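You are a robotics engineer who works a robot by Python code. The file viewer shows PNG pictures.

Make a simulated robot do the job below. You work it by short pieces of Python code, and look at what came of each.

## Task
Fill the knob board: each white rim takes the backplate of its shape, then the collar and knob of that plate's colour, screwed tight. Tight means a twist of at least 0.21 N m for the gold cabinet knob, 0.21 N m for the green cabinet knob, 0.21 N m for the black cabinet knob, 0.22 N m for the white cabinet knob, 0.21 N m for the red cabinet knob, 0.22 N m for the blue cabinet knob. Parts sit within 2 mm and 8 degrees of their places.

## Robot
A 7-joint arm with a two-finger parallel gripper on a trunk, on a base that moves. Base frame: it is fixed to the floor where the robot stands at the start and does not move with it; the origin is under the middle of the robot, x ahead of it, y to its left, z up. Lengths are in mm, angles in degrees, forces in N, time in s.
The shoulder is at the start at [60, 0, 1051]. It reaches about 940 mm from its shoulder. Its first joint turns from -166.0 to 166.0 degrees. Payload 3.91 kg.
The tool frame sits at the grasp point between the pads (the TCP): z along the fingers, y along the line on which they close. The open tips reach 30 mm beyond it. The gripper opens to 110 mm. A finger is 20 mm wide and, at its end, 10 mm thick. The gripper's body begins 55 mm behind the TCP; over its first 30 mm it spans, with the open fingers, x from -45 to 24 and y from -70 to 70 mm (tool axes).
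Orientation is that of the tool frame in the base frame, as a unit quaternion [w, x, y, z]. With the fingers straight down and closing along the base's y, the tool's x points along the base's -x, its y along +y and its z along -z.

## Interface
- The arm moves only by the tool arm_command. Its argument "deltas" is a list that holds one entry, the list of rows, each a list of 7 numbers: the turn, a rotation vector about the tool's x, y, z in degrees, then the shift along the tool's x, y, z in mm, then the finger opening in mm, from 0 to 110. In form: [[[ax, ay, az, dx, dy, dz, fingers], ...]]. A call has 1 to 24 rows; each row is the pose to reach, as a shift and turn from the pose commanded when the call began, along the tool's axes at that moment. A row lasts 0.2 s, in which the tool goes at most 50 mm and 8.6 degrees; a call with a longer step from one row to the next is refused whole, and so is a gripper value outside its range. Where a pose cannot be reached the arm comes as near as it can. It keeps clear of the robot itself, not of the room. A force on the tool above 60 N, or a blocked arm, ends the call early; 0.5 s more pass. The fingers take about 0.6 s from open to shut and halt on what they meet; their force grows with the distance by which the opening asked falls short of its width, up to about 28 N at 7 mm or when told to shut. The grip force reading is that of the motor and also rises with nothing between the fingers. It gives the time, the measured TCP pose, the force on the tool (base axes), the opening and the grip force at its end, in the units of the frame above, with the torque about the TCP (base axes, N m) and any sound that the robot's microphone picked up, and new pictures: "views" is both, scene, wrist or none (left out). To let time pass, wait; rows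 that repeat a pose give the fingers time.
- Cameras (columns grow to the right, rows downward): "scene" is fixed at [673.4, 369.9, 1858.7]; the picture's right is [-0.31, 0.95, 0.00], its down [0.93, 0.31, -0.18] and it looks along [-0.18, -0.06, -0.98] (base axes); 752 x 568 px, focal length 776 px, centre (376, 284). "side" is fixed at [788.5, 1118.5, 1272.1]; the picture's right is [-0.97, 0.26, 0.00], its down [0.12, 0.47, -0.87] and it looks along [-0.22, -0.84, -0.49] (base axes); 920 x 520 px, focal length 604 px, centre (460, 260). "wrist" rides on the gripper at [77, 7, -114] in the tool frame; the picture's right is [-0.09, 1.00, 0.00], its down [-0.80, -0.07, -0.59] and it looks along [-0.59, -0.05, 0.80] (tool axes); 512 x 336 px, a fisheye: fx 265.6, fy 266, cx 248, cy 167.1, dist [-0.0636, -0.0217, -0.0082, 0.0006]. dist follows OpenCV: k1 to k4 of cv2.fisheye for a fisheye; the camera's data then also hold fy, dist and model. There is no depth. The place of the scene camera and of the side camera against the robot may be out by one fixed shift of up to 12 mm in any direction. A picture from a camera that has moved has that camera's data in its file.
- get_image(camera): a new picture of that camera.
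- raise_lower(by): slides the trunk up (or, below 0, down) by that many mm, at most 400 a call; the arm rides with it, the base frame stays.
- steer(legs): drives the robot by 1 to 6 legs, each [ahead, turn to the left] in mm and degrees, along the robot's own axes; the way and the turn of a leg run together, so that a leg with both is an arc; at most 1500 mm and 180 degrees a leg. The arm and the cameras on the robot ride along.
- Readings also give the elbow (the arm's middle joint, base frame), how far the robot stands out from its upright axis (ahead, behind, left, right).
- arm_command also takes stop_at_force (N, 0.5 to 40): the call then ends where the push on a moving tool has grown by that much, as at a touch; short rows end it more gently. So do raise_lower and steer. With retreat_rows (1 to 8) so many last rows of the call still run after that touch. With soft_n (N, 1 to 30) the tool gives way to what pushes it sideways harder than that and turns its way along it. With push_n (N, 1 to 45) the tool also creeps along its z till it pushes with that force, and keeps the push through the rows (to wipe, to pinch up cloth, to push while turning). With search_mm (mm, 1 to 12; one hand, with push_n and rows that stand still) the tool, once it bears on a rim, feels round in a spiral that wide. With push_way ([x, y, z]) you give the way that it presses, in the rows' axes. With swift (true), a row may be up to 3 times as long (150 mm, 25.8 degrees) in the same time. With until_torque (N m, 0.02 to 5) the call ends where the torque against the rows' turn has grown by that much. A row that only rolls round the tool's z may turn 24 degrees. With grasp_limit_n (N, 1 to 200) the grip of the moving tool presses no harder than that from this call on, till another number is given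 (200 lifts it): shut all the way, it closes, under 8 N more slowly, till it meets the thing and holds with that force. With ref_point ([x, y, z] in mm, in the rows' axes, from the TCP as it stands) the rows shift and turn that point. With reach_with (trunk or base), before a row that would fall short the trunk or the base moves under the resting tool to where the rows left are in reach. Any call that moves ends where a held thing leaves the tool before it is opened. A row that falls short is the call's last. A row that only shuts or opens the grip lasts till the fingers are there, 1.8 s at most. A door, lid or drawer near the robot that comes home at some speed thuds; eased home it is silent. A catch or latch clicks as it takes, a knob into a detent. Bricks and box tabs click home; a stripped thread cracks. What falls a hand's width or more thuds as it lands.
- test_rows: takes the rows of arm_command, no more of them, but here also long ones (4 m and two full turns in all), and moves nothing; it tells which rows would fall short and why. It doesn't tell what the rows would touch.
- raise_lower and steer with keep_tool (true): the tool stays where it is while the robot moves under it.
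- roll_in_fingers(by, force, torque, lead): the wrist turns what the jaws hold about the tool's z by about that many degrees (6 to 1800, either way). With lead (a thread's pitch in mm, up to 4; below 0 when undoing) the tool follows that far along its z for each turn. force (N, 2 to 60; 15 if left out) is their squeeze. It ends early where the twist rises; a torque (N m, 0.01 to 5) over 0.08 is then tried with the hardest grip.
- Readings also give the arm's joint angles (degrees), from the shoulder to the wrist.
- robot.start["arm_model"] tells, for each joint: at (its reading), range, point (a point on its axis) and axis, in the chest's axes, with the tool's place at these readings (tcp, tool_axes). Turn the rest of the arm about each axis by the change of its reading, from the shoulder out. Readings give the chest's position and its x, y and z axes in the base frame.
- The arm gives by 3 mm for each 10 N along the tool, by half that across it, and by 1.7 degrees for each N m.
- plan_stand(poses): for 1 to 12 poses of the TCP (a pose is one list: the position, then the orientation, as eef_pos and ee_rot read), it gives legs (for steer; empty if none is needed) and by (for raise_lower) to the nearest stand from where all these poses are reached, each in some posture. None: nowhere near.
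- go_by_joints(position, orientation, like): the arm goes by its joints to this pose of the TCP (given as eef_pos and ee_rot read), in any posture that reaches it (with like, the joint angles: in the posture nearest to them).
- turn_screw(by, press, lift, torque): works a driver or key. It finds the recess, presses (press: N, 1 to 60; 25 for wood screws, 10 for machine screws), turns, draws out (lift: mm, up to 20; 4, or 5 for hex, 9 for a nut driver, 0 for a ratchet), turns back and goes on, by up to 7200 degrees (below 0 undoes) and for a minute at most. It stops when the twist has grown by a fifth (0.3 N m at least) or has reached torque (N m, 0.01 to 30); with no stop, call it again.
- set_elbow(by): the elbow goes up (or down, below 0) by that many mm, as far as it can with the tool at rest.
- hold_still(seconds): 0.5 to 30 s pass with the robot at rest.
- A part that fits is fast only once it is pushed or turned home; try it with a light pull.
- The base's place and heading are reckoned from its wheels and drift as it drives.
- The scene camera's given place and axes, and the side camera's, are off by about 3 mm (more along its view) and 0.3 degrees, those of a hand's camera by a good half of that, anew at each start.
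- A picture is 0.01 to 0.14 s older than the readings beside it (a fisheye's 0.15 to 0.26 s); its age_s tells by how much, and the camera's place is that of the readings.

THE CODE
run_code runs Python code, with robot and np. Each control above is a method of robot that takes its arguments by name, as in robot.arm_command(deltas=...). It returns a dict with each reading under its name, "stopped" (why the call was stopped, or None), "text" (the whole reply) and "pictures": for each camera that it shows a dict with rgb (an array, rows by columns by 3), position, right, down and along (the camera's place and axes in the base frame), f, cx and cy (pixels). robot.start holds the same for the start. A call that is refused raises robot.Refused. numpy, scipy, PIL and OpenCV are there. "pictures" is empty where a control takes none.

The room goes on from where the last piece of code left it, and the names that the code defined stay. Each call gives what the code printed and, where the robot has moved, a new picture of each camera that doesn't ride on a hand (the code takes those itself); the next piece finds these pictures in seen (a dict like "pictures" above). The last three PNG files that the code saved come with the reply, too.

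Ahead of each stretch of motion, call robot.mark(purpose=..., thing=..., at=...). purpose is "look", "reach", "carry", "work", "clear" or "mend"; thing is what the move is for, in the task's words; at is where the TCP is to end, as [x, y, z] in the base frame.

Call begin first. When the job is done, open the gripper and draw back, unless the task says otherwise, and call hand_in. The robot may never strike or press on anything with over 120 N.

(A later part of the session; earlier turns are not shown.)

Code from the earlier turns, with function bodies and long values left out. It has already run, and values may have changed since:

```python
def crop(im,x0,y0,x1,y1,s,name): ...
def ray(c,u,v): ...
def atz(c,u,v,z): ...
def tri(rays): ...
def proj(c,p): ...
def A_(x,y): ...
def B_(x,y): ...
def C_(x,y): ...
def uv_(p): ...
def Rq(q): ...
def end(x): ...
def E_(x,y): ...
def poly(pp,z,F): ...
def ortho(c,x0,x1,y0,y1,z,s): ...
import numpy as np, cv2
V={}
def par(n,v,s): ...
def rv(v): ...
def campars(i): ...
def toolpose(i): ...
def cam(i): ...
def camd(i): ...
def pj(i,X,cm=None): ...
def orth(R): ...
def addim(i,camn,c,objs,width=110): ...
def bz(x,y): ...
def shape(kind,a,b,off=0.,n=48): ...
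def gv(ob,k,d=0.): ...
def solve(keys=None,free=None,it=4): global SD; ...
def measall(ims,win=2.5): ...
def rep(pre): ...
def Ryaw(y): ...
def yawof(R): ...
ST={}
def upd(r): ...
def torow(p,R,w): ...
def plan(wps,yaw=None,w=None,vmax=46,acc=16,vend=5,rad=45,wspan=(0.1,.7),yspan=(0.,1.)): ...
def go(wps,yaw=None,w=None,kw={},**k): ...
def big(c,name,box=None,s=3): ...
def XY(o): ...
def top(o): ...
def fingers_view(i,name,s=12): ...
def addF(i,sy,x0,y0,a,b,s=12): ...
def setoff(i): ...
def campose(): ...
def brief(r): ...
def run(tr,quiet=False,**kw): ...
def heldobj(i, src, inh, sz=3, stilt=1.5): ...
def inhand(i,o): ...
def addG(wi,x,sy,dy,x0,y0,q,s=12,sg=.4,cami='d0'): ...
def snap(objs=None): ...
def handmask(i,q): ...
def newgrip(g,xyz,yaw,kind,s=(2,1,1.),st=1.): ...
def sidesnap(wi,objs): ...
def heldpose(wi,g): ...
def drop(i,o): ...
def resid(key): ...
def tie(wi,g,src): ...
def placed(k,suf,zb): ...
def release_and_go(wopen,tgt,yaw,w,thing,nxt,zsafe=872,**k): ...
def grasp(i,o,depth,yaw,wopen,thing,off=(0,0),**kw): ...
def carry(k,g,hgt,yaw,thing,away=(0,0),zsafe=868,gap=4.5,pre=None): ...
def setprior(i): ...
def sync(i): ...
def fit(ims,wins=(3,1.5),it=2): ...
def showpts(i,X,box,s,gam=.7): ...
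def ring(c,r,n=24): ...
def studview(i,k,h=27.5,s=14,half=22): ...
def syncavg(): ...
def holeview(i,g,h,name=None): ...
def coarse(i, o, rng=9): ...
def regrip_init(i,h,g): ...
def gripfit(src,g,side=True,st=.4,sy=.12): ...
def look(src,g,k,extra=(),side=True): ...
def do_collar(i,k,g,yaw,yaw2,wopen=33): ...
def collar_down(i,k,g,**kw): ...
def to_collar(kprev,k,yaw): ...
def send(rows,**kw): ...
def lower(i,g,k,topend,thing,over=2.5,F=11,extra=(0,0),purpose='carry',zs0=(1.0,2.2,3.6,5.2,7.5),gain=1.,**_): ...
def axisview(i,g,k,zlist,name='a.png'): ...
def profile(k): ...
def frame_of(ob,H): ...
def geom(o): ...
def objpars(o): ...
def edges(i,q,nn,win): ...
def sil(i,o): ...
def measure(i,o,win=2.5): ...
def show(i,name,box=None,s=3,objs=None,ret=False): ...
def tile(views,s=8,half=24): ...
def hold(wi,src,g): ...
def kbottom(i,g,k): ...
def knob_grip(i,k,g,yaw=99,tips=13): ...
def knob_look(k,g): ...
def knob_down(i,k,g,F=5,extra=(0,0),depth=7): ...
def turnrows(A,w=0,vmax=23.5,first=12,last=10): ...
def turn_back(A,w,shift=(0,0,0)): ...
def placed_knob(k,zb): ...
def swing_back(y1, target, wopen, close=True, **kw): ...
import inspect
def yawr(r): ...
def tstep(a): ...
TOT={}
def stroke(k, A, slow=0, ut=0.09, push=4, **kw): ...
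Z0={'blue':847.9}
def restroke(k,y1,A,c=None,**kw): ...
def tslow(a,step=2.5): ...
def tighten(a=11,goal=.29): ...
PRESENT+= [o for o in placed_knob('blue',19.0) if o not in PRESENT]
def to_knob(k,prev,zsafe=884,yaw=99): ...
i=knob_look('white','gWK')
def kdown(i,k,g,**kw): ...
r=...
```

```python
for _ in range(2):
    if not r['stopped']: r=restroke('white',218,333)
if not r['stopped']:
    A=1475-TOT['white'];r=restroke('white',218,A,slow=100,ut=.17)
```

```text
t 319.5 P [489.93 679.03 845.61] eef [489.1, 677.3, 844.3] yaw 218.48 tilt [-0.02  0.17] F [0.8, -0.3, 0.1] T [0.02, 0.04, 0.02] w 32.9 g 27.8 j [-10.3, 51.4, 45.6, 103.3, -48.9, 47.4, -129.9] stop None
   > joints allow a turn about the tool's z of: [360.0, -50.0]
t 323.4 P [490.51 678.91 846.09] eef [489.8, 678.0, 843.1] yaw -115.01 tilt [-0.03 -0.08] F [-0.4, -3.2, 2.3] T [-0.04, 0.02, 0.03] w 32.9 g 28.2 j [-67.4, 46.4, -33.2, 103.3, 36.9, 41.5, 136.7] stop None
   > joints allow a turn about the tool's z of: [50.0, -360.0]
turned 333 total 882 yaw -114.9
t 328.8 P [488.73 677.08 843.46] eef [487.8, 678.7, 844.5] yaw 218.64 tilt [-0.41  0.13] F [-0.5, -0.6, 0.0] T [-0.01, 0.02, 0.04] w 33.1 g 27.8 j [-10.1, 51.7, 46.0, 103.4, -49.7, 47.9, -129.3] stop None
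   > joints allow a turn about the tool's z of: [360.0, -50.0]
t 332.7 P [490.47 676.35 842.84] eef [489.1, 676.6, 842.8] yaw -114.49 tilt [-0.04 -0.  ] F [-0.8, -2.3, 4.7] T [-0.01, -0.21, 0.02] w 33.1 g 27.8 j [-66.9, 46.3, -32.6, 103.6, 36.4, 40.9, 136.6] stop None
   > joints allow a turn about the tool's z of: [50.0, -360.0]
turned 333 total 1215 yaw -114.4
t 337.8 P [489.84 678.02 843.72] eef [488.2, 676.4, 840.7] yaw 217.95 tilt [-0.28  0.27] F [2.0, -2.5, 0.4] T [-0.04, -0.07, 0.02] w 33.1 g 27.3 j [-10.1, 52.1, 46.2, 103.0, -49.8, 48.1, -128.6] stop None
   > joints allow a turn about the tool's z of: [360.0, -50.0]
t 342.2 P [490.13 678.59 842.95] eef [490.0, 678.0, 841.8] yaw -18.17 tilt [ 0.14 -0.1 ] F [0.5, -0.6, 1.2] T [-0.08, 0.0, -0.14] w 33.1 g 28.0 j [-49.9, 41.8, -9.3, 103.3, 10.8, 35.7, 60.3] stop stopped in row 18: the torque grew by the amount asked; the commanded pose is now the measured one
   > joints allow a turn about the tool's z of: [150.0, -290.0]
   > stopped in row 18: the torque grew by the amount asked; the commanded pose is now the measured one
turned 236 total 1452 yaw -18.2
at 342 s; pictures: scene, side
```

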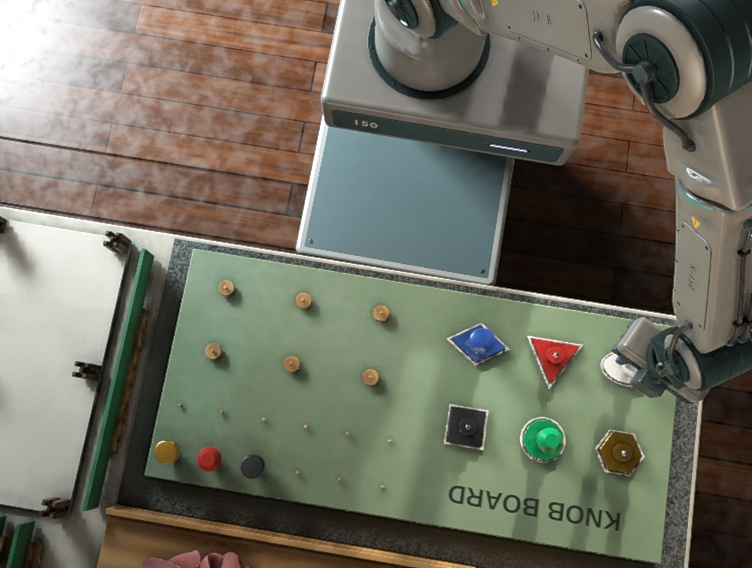

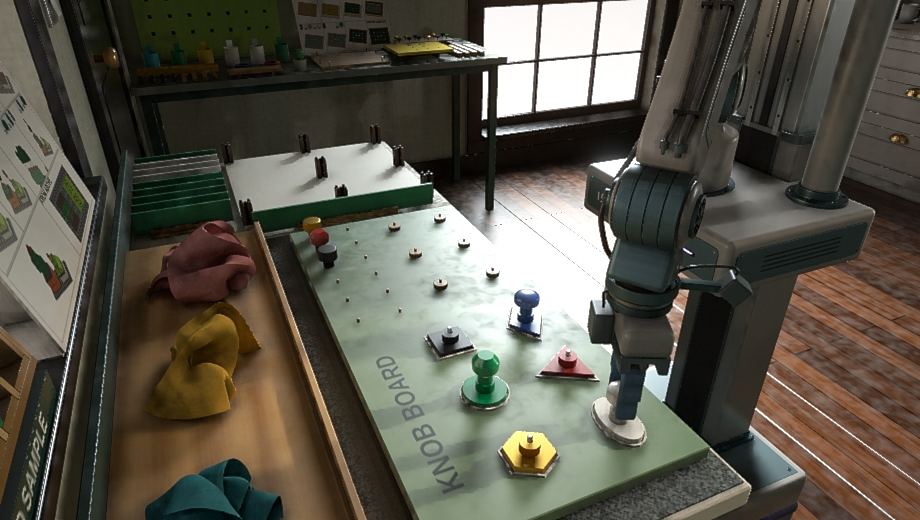

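```python
tighten(11)
```

```text
t 343.5 step 11 yaw -28.13 T [-0.04, 0.05, 0.36] F [-0.2, -1.8, 2.2] None []
at 343 s; pictures: scene, side
```

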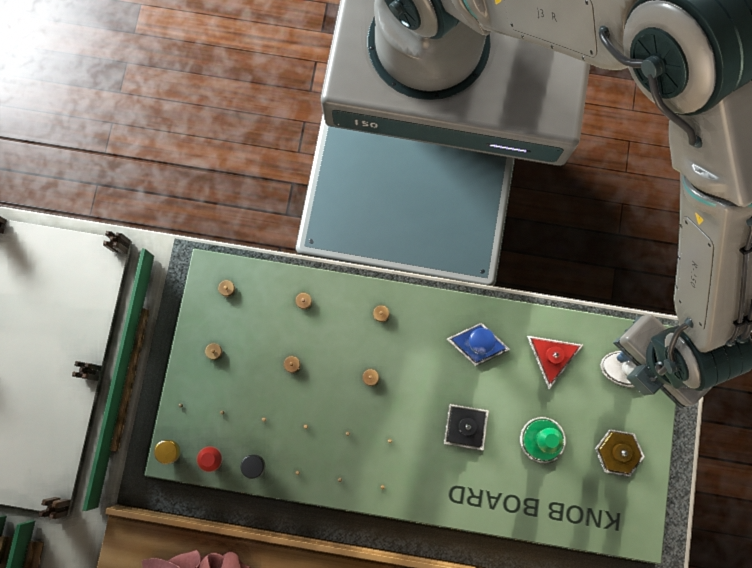

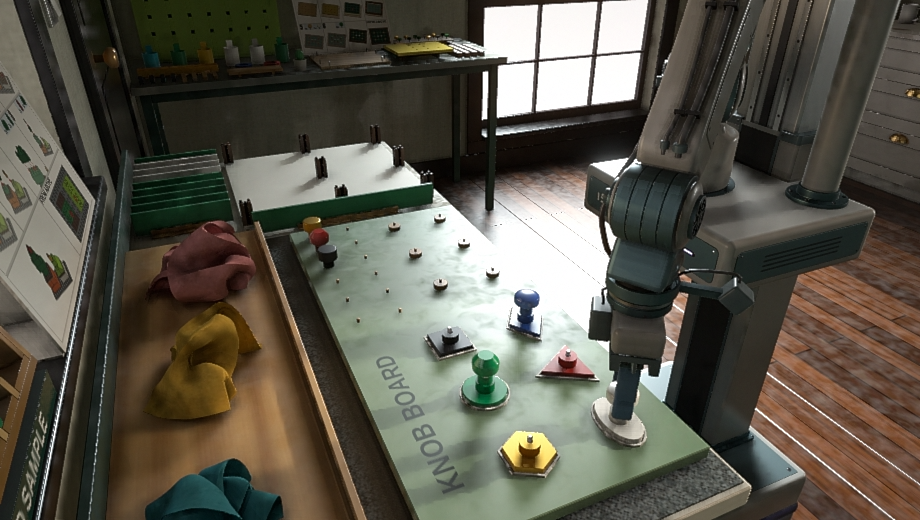

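```python
def to_knob(k,prev,zsafe=886,yaw=99):
    ST['p']=(ST['p']+ST['eef'])/2
    PRESENT.extend([o for o in placed_knob(prev,19.0) if o not in PRESENT])
    tgt=[*XY(k+'K'),top(k+'K')+40];p=ST['p'].copy();w=2*V[k+'K.R']+14;wo=max(ST['r']['width']+12,w)
    robot.mark(purpose='clear',thing=prev+' cabinet knob',at=[round(x) for x in p])
    r=robot.arm_command(deltas=[[[0,0,0,0,0,0,float(wo)]]]);ST['wc']=wo;ST['w']=wo
    print('opened',r['width'],r['contact_force'],r['stopped'],[l for l in r['text'].split('\n') if 'sound' in l or 'hear' in l])
    robot.mark(purpose='reach',thing=k+' cabinet knob',at=[round(x) for x in tgt])
    r=go([[p[0],p[1],zsafe+6],[tgt[0],tgt[1],zsafe+4],tgt],yaw=yaw,w=w,yspan=(.05,.95),wspan=(.25,.7),rad=35)
    i=snap();fit([i]);rep(k+'K');rep(i)
    q=pj(i,np.array([*XY(k+'K'),top(k+'K')-15]))[0].astype(int)
    show(i,'b.png',(q[0]-90,q[1]-70,q[0]+90,q[1]+70),6)
    return i
print(ST['yaw'])
i=to_knob('black','white')
```

```text
-28.033900986894196
opened 45.0 [0.2, 1.1, -0.1] None []
t 348.7 P [764.53 227.82 852.51] eef [765.0, 227.6, 852.6] yaw 97.98 tilt [0.13 0.31] F [-0.5, 0.2, -0.6] T [-0.02, 0.01, -0.02] w 45.0 g 0.0 j [23.8, 51.7, 17.2, 81.8, -17.9, 49.4, -91.0] stop None
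   > joints allow a turn about the tool's z of: [310.0, -100.0]
blackK.za 15.00(2.50), blackK.zb 15.21(0.37), blackK.zc 31.29(0.48), blackK.H 32.15(1.18), blackK.rt 13.48(1.83), blackK.ra 14.00(2.50), blackK.R 15.19(0.07), blackK.rs 8.58(0.14), blackK.x 772.57(0.17), blackK.y 232.15(0.16)
w56.x 0.18(0.20), w56.y -0.80(0.24), w56.z -0.17(0.40), w56.a -0.01(0.12), w56.b 0.01(0.12), w56.c -0.01(0.14)
at 349 s; pictures: scene, side, b.png
```

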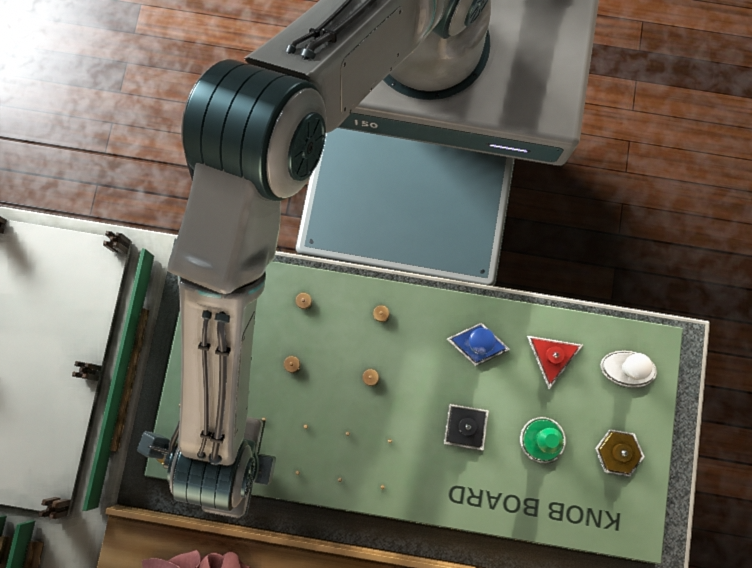

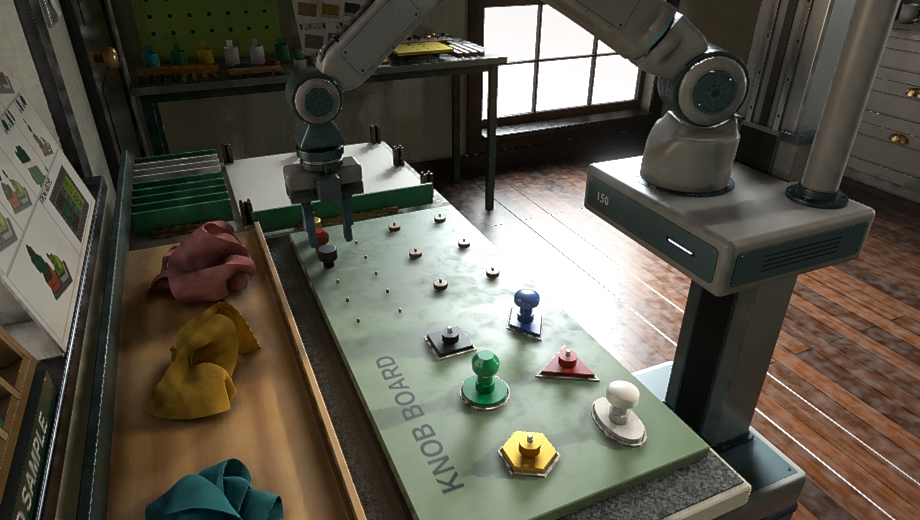

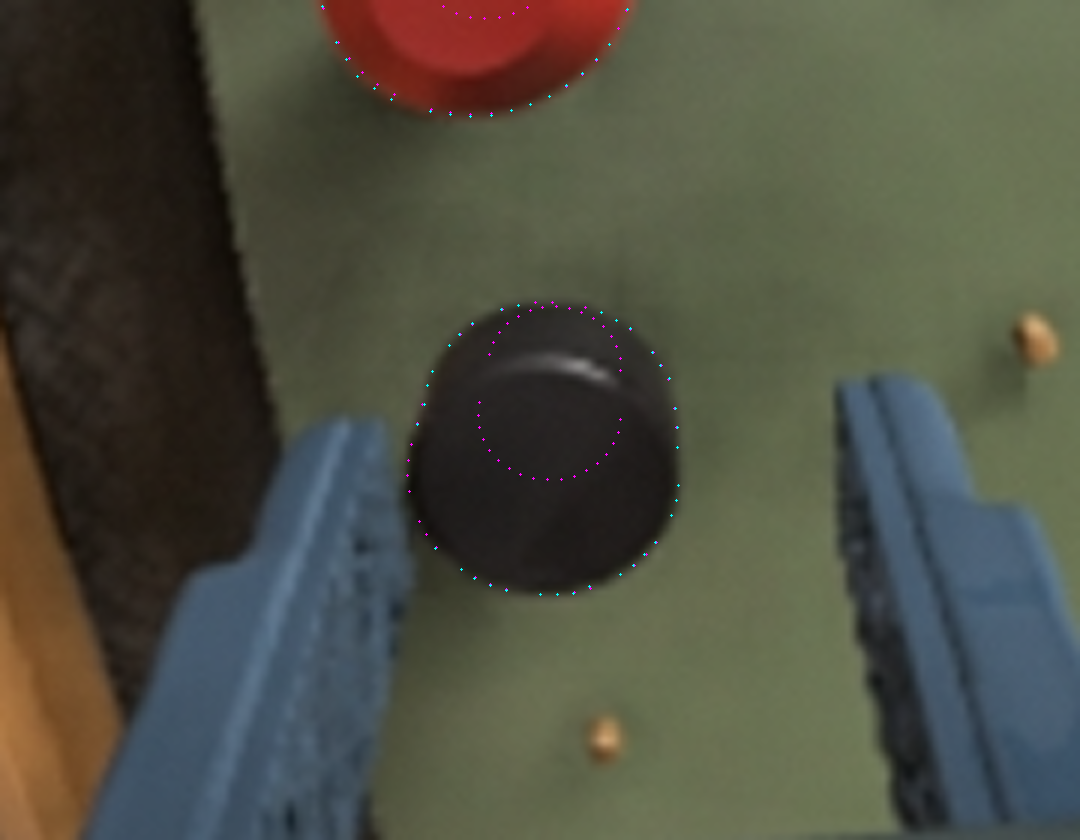

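```python
class Dry(Exception): pass
_run=run;_ac=robot.arm_command
def dry(tr,*a,**k):
    for t in tr: print(np.round(t[0],1),round(t[1],1),round(t[2],1))
    raise Dry()
import copy
bak={k:copy.copy(ST[k]) for k in ('p','R','yaw','w','wc')}
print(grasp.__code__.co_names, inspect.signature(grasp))
if 'run' in grasp.__code__.co_names and 'send' not in grasp.__code__.co_names and 'arm_command' not in grasp.__code__.co_names:
    run=dry
    try: grasp(i,'blackK',V['blackK.H']-13,99,2*V['blackK.R']+10,'black cabinet knob')
    except Dry: pass
    finally: run=_run
print(ST['p'],bak['p'])
```

```text
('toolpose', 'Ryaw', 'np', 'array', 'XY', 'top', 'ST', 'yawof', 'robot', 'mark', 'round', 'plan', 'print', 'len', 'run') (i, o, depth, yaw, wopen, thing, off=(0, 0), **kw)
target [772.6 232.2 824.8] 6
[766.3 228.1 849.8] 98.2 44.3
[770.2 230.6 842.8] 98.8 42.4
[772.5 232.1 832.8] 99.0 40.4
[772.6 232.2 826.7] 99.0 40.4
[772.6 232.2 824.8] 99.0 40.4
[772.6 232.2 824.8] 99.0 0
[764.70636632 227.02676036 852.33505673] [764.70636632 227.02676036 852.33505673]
at 349 s; pictures: none, as the robot has not moved
```

```python
def knob_grip2(i,k,g,**kw):
    global run
    def front(tr,*a,**k2):
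        p0=ST['p'].copy();pe=tr[-1][0];out=[]
        for j,t in enumerate(tr):
            f=[.5,.93][j] if j<2 else 1
            z=t[0][2]+([.8,2.5,2.5][j] if j<3 else 0)
            out.append((np.r_[p0[:2]+(pe[:2]-p0[:2])*f,z],t[1],t[2]))
        return _run(out,*a,**k2)
    run=front
    try: return knob_grip(i,k,g,**kw)
    finally: run=_run
r,i=knob_grip2(i,'black','gKK')
```

```text
target [772.6 232.2 824.8] 6
t 350.4 P [772.39 231.21 826.1 ] eef [772.0, 233.1, 824.5] yaw 99.14 tilt [ 0.08 -0.05] F [-0.5, -0.2, 0.0] T [0.0, 0.04, -0.02] w 29.5 g 27.9 j [22.9, 55.1, 16.9, 79.9, -18.7, 47.7, -91.4] stop None
   > joints allow a turn about the tool's z of: [310.0, -100.0]
gKK.x 0.22(0.30), gKK.y 0.02(0.11), gKK.z 11.36(0.96), gKK.yaw 0.00(0.00), gKK.rx -0.02(0.51), gKK.ry -0.02(0.59)
w57.x -0.04(0.23), w57.y 0.98(0.21), w57.z -0.94(0.38), w57.a 0.02(0.12), w57.b 0.00(0.12), w57.c 0.01(0.16)
at 350 s; pictures: scene, side, c.png
```

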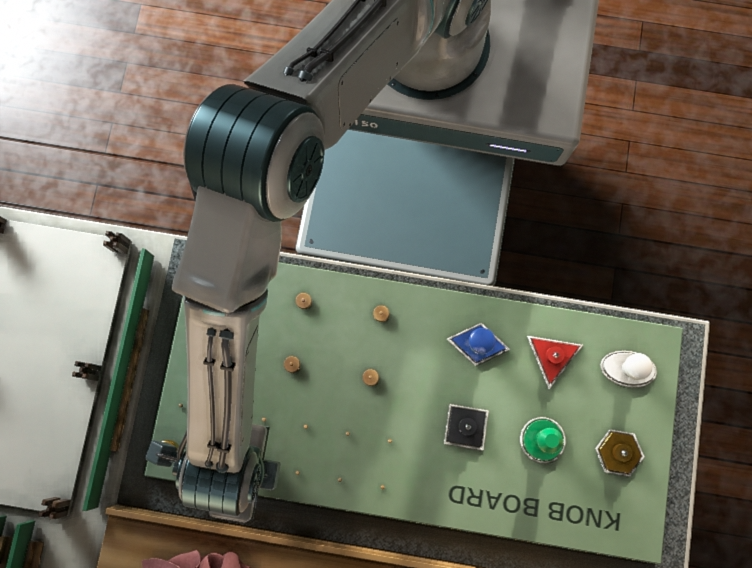

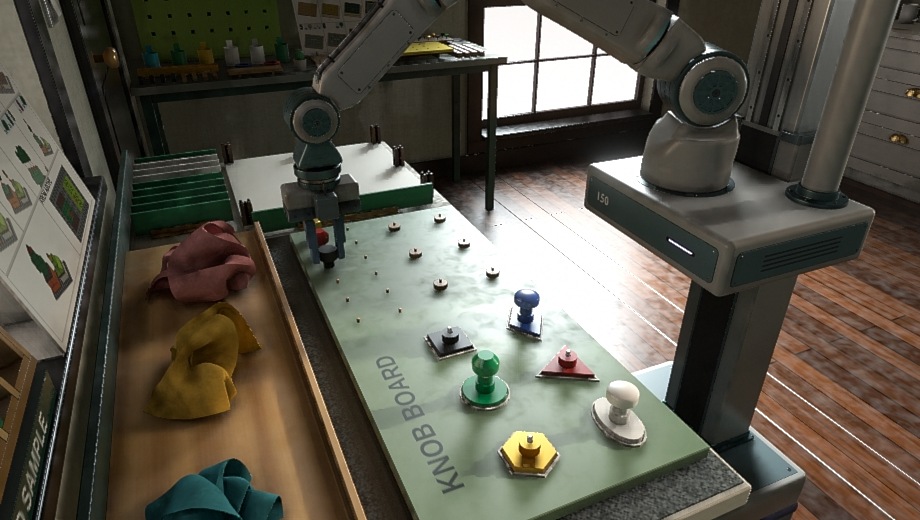

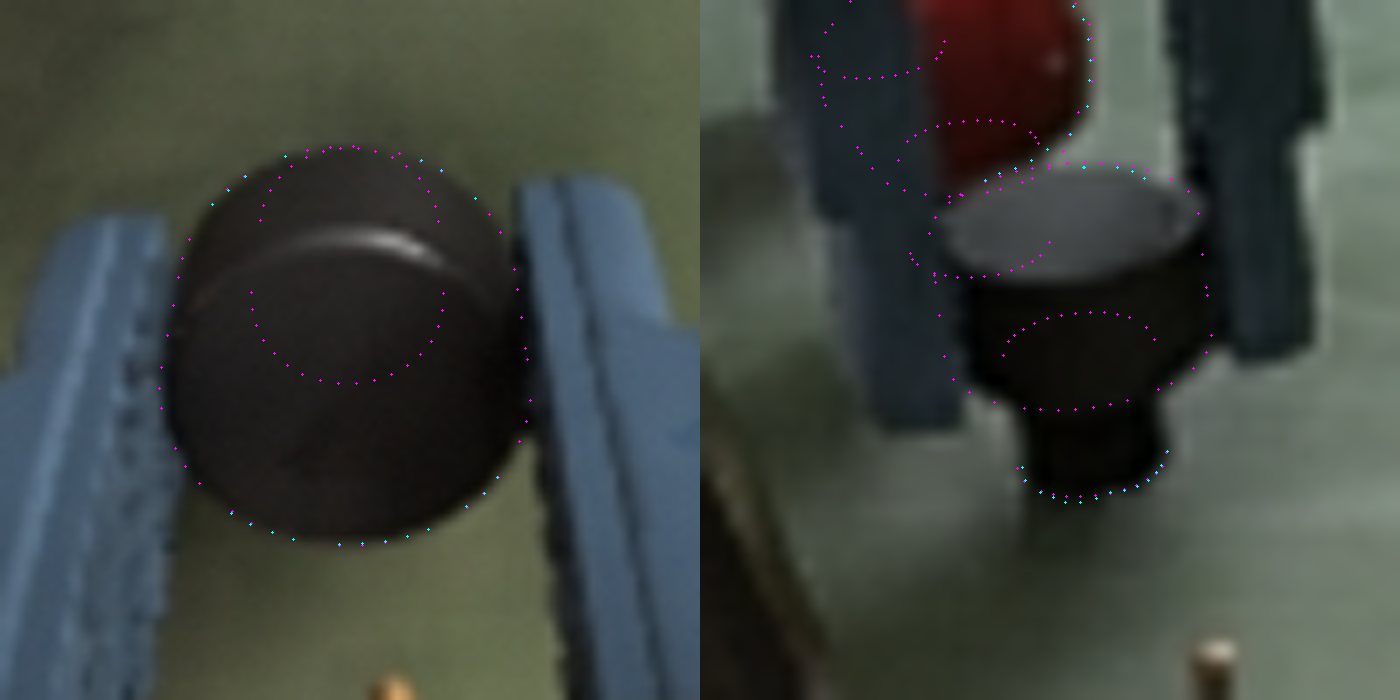

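```python
r=carry('black','gKK',V['blackK.H'],100,'black cabinet knob',gap=3.0,zsafe=882)
i=knob_look('black','gKK')
```

```text
rows 12 target [634.9 488.1 856.2]
t 353.3 P [635.79 489.3  855.74] eef [635.0, 490.2, 854.2] yaw 100.13 tilt [0.03 0.03] F [-0.2, -0.5, -1.5] T [0.0, 0.02, 0.01] w 29.5 g 27.9 j [-3.0, 41.4, 17.6, 103.1, -18.9, 38.3, -60.7] stop None
   > joints allow a turn about the tool's z of: [300.0, -140.0]
gKK.x 0.52(0.23), gKK.y 0.04(0.10), gKK.z 11.09(0.95), gKK.yaw 0.00(0.00), gKK.rx 0.16(0.45), gKK.ry 0.02(0.57)
w58.x -0.48(0.20), w58.y 0.19(0.23), w58.z -0.96(0.27), w58.a -0.02(0.11), w58.b -0.05(0.10), w58.c -0.01(0.12)
stud [634.95 487.93] collar [634.36 488.23] to stud [-0.35 -1.02] tool [ 0.95  0.52 -0.  ] bottom over board 29.9
at 353 s; pictures: scene, side, b.png, c.png
```

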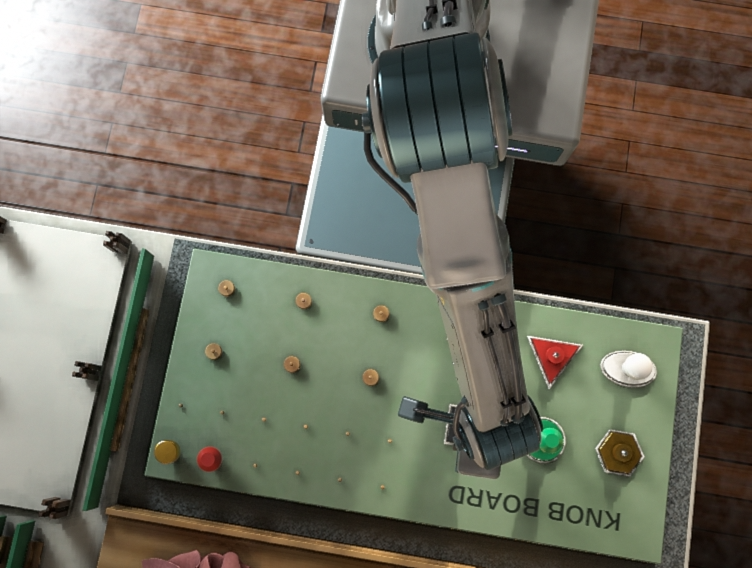

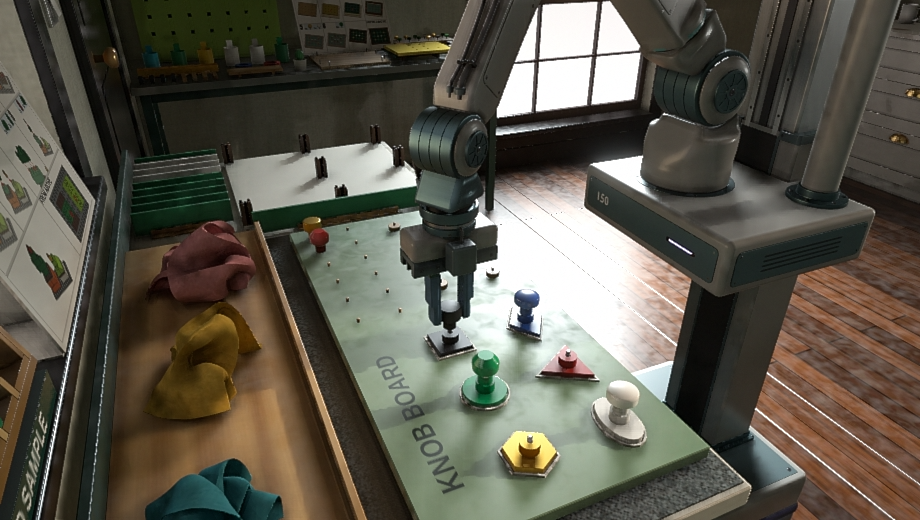

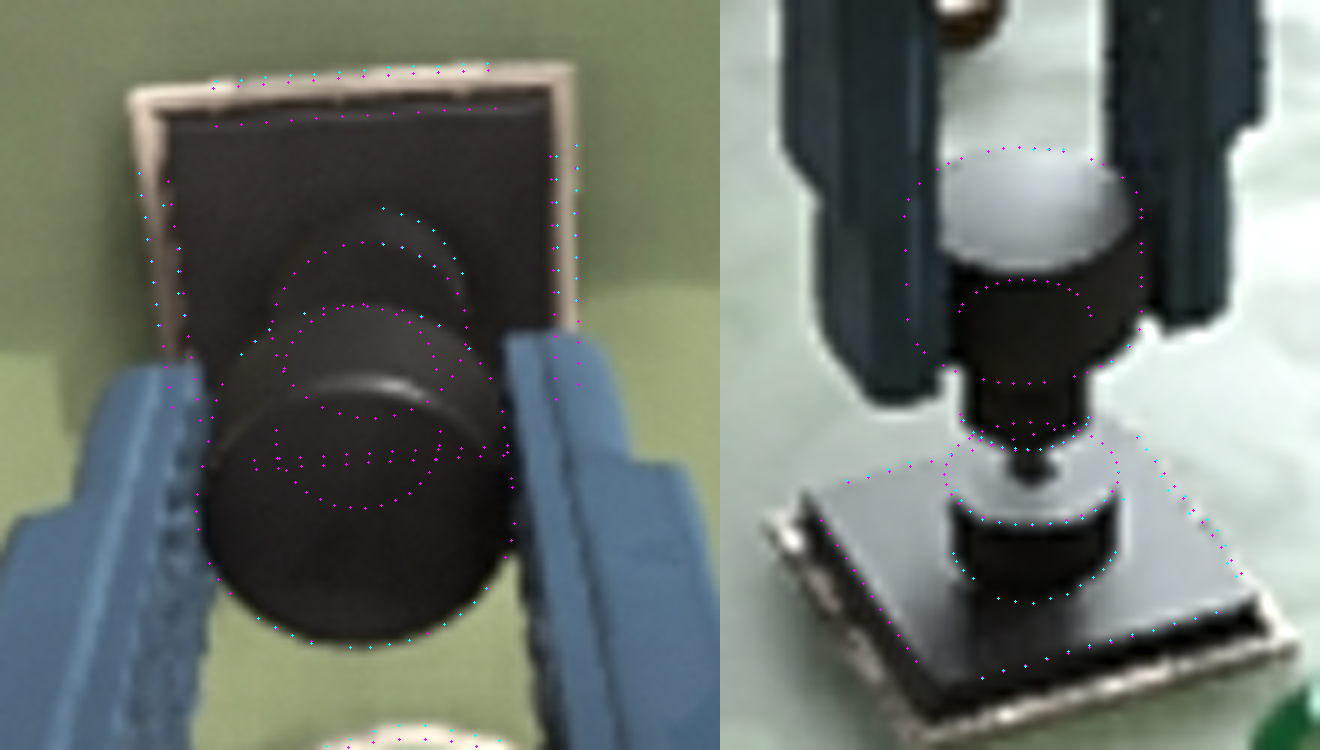

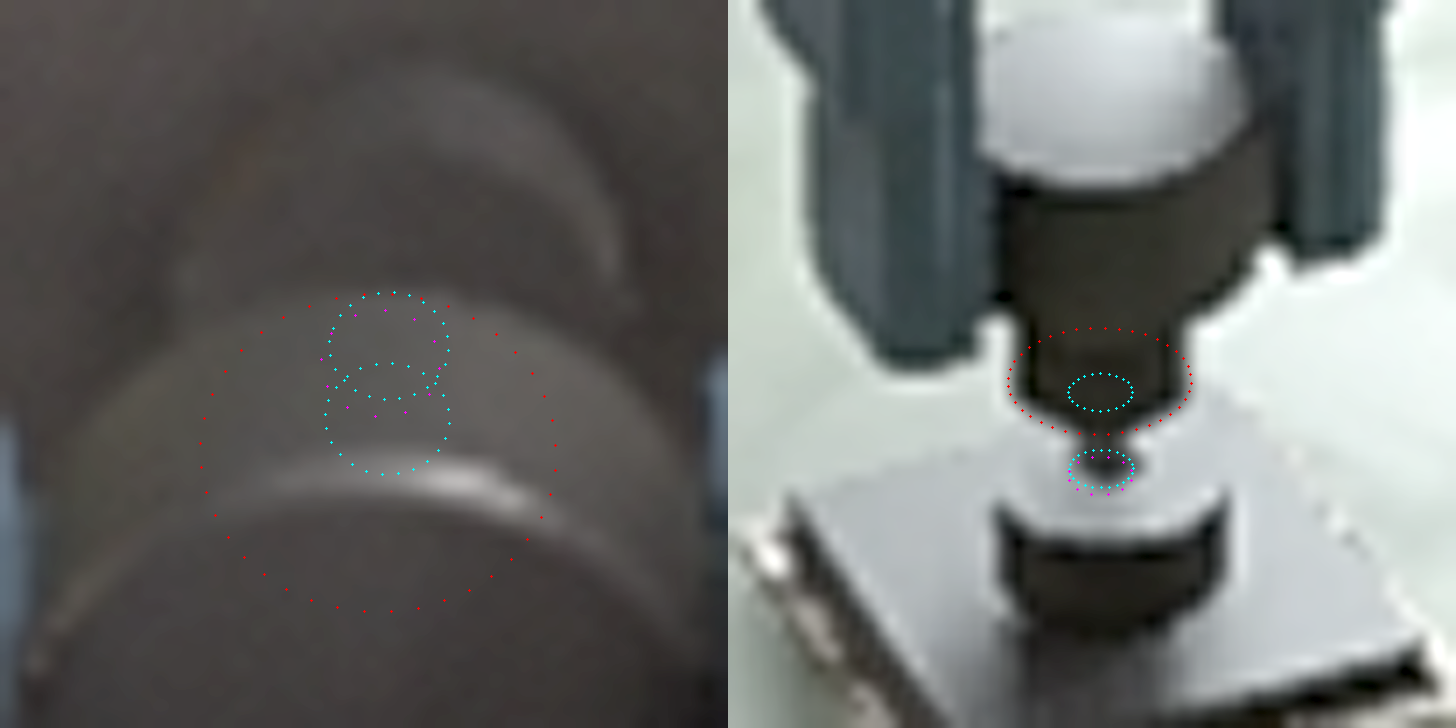

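```python
r=kdown(i,'black','gKK')
```

```text
t 355.3 P [635.42 487.62 849.05] eef [635.7, 488.2, 848.9] yaw 100.28 tilt [-0.1  -0.08] F [0.0, -0.1, -1.0] T [0.02, -0.01, -0.02] w 29.5 g 28.2 j [-3.0, 42.0, 17.3, 103.3, -19.2, 37.5, -60.6] stop stopped in row 8: the force on the tool changed by as much as was asked; the commanded pose now lies on the row's line, as far along as the tool got
   > joints allow a turn about the tool's z of: [300.0, -140.0]
   > stopped in row 8: the force on the tool changed by as much as was asked; the commanded pose now lies on the row's line, as far along as the tool got
bottom now 24.1
at 355 s; pictures: scene, side
```

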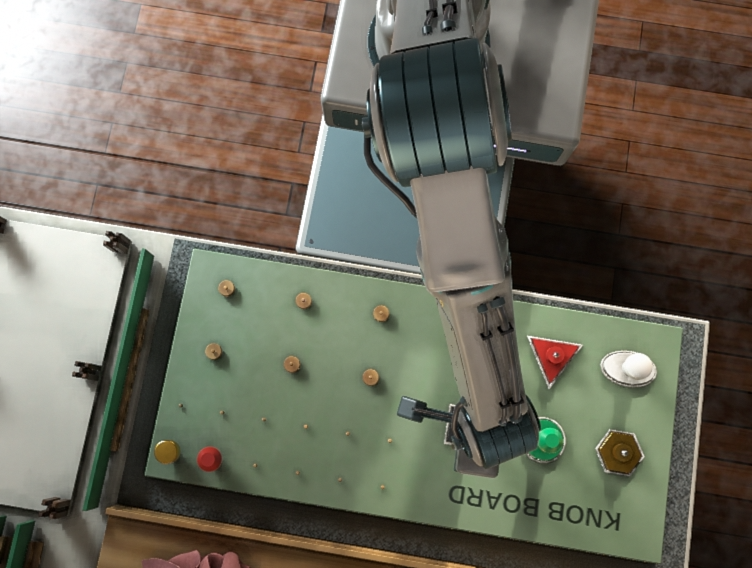

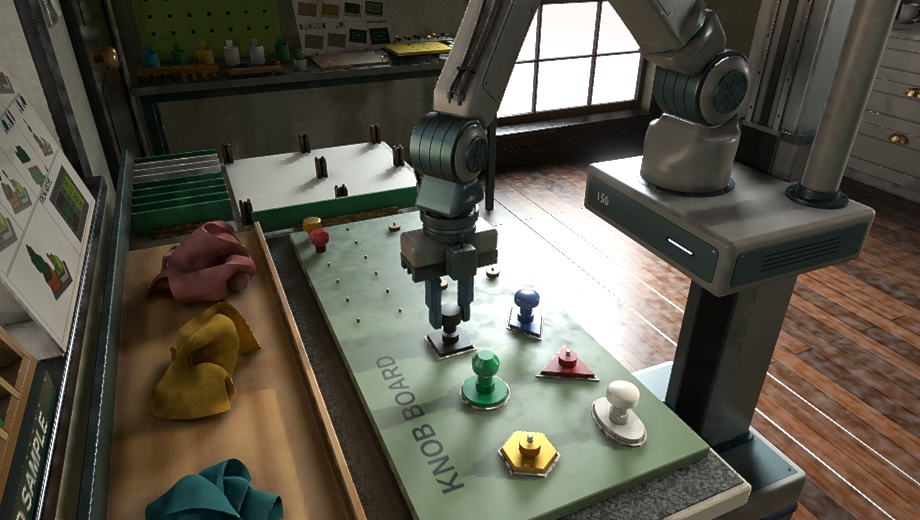

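```python
robot.mark(purpose='work',thing='black cabinet knob',at=[635,488,845])
r=stroke('black',240,ref_point=[round(V['gKK.x'],2),0,0])
if not r['stopped']: r=restroke('black',190,330)
```

```text
t 358.3 P [636.01 486.98 849.33] eef [634.4, 487.7, 849.0] yaw -140.30 tilt [ 0.08 -0.  ] F [-0.1, 3.3, 4.7] T [0.08, 0.04, 0.06] w 29.5 g 27.4 j [-44.8, 48.3, -39.9, 103.4, 43.1, 44.7, 130.5] stop None
   > joints allow a turn about the tool's z of: [60.0, -360.0]
turned 241 total 241 yaw -140.4
t 363.3 P [635.26 488.31 846.37] eef [634.1, 488.5, 846.4] yaw 190.70 tilt [-0.34 -0.06] F [-0.4, -0.5, 0.3] T [0.01, -0.01, 0.05] w 29.4 g 28.0 j [12.8, 48.4, 39.8, 103.4, -43.5, 44.7, -132.4] stop None
   > joints allow a turn about the tool's z of: [360.0, -50.0]
t 367.2 P [635.65 487.01 846.53] eef [635.2, 488.8, 845.4] yaw -139.90 tilt [-0.33  0.33] F [-0.9, -2.2, 2.9] T [0.24, 0.15, 0.05] w 29.4 g 28.1 j [-44.1, 48.2, -38.6, 103.2, 41.6, 44.2, 131.4] stop None
   > joints allow a turn about the tool's z of: [60.0, -360.0]
turned 330 total 571 yaw -139.8
at 367 s; pictures: scene, side
```

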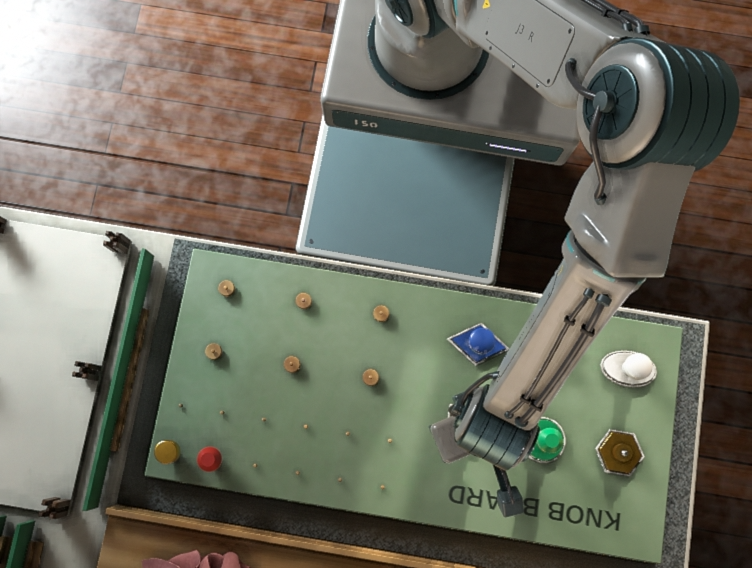

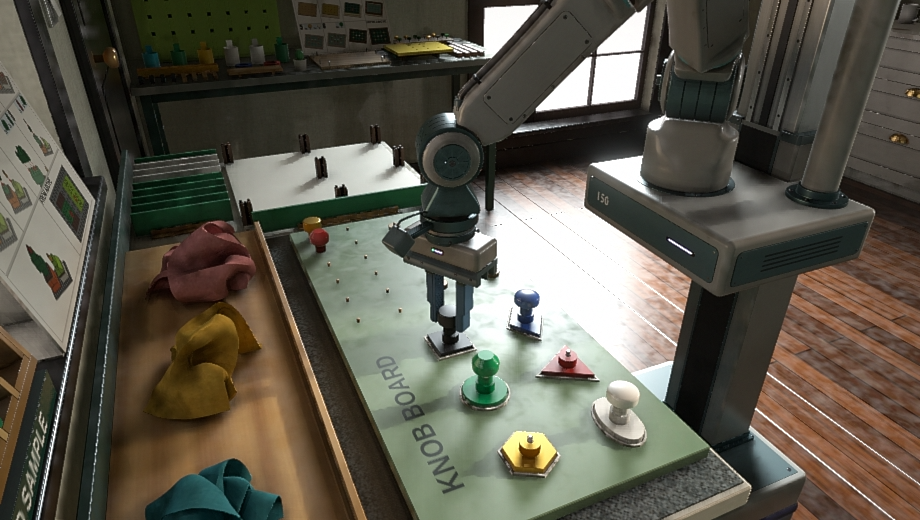

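```python
for _ in range(2):
    if not r['stopped']: r=restroke('black',190,330)
if not r['stopped']:
    A=1475-TOT['black'];r=restroke('black',190,A,slow=90,ut=.17)
```

```text
t 372.0 P [635.96 488.48 847.25] eef [634.5, 488.4, 846.1] yaw 190.47 tilt [ 0.04 -0.18] F [0.4, -0.4, 0.7] T [-0.05, 0.03, 0.03] w 29.4 g 27.7 j [13.8, 48.9, 41.0, 103.7, -44.7, 44.7, -131.5] stop None
   > joints allow a turn about the tool's z of: [360.0, -50.0]
t 375.9 P [635.25 486.52 845.78] eef [633.4, 488.6, 843.9] yaw -140.22 tilt [-0.21 -0.34] F [-1.0, -0.9, 5.0] T [-0.04, 0.04, 0.02] w 29.4 g 27.9 j [-43.6, 47.8, -37.8, 103.5, 41.3, 43.1, 131.8] stop None
   > joints allow a turn about the tool's z of: [60.0, -360.0]
turned 331 total 902 yaw -140.2
t 381.0 P [636.03 487.34 846.18] eef [634.6, 487.7, 845.4] yaw 190.29 tilt [0.15 0.22] F [0.2, 0.0, 0.5] T [-0.1, 0.0, 0.07] w 29.8 g 28.0 j [14.3, 49.3, 41.6, 103.4, -44.6, 45.3, -131.7] stop None
   > joints allow a turn about the tool's z of: [360.0, -50.0]
t 385.0 P [636.09 487.62 846.11] eef [635.4, 488.4, 844.4] yaw -140.09 tilt [ 0.02 -0.16] F [-0.3, -3.0, 1.5] T [0.15, 0.06, 0.03] w 29.7 g 27.9 j [-43.2, 47.6, -37.3, 103.6, 40.9, 43.0, 131.9] stop None
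   > joints allow a turn about the tool's z of: [60.0, -360.0]
turned 330 total 1232 yaw -140.0
t 389.8 P [634.08 486.8  843.97] eef [633.3, 486.7, 845.9] yaw 190.60 tilt [-0.06  0.12] F [-0.7, 0.8, 0.9] T [0.02, -0.02, 0.02] w 29.6 g 28.3 j [14.4, 49.4, 41.8, 103.6, -45.4, 45.3, -131.2] stop None
   > joints allow a turn about the tool's z of: [360.0, -50.0]
t 394.0 P [636.25 487.63 844.3 ] eef [637.4, 487.3, 843.3] yaw -30.22 tilt [ 0.   -0.45] F [1.0, 0.2, -0.1] T [-0.24, 0.18, -0.2] w 29.6 g 28.1 j [-24.2, 41.7, -11.2, 103.4, 12.5, 35.7, 43.9] stop stopped in row 17: the torque grew by the amount asked; the commanded pose is now the measured one
   > joints allow a turn about the tool's z of: [170.0, -270.0]
   > stopped in row 17: the torque grew by the amount asked; the commanded pose is now the measured one
turned 221 total 1453 yaw -30.2
at 394 s; pictures: scene, side
```

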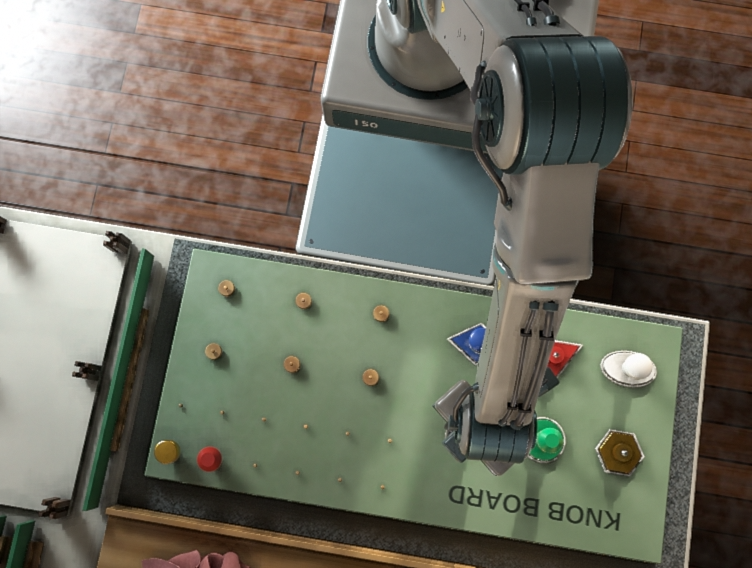

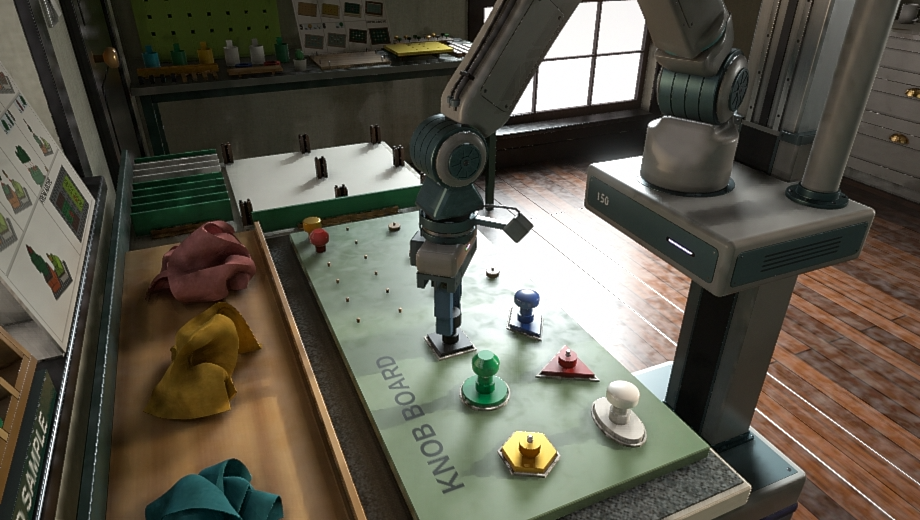

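```python
tighten(10)
```

```text
t 395.1 step 10 yaw -39.15 T [0.03, -0.02, 0.37] F [-0.4, -0.7, -1.0] None []
at 395 s; pictures: scene, side
```

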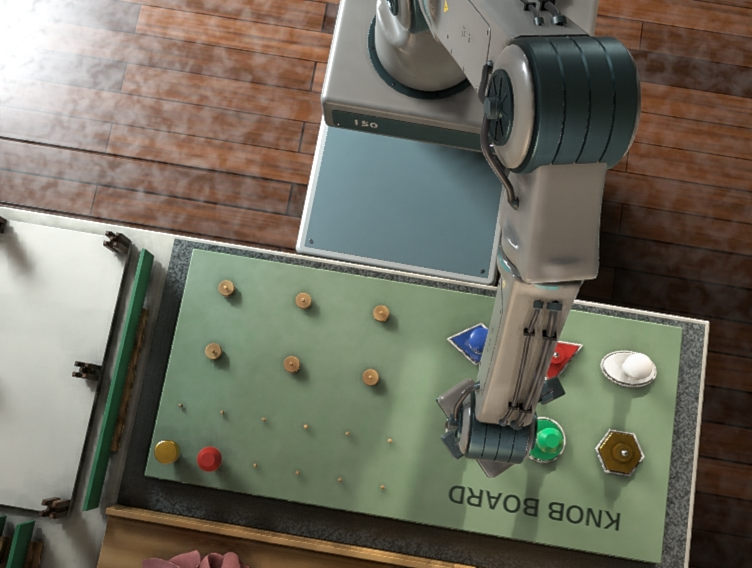

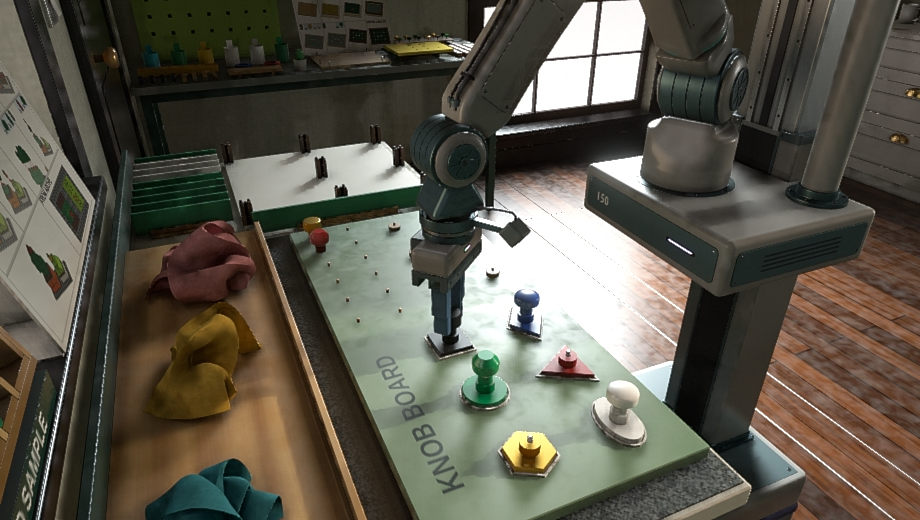

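```python
def to_knob(k,prev,zsafe=886,yaw=99):
    PRESENT.extend([o for o in placed_knob(prev,19.0) if o not in PRESENT])
    tgt=[*XY(k+'K'),top(k+'K')+40];p=ST['p'].copy();w=2*V[k+'K.R']+14;wo=max(ST['r']['width']+12,w)
    robot.mark(purpose='clear',thing=prev+' cabinet knob',at=[round(x) for x in p])
    r=send([[0,0,0,0,0,0,float(wo)]]);ST['p']=(ST['p']+ST['eef'])/2;p=ST['p'].copy()
    robot.mark(purpose='reach',thing=k+' cabinet knob',at=[round(x) for x in tgt])
    r=go([[p[0],p[1],zsafe+6],[tgt[0],tgt[1],zsafe+4],tgt],yaw=yaw,w=w,yspan=(.05,.95),wspan=(.25,.7),rad=35)
    i=snap();fit([i]);rep(k+'K');rep(i)
    q=pj(i,np.array([*XY(k+'K'),top(k+'K')-15]))[0].astype(int)
    show(i,'b.png',(q[0]-90,q[1]-70,q[0]+90,q[1]+70),6)
    return i
print(ST['yaw'])
i=to_knob('red','black',zsafe=888)
```

```text
-39.20979485213803
t 395.6 P [637.06 486.1  844.42] eef [637.3, 487.2, 843.3] yaw -39.67 tilt [-0.17 -0.47] F [-1.1, -1.2, 0.9] T [0.0, -0.03, 0.03] w 45.7 g 0.1 j [-26.1, 42.0, -13.6, 103.4, 15.1, 36.0, 51.4] stop None
   > mean force: [-0.01, -0.32, -0.08]
   > joints allow a turn about the tool's z of: [160.0, -280.0]
t 400.5 P [779.55 175.53 859.96] eef [778.0, 175.4, 860.1] yaw 98.75 tilt [0.02 0.28] F [-0.4, -0.5, -0.4] T [-0.01, 0.02, 0.01] w 45.7 g 0.1 j [28.3, 53.9, 18.2, 75.9, -18.4, 53.2, -96.8] stop None
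   > joints allow a turn about the tool's z of: [310.0, -90.0]
redK.za 12.91(2.25), redK.zb 21.81(0.61), redK.zc 27.85(0.51), redK.H 38.59(0.86), redK.rt 7.43(1.03), redK.ra 11.49(1.12), redK.R 16.03(0.08), redK.rs 8.35(0.18), redK.x 781.18(0.17), redK.y 174.75(0.18)
w59.x -0.74(0.21), w59.y 0.08(0.26), w59.z 0.61(0.41), w59.a -0.01(0.12), w59.b -0.00(0.12), w59.c -0.08(0.15)
at 400 s; pictures: scene, side, b.png
```

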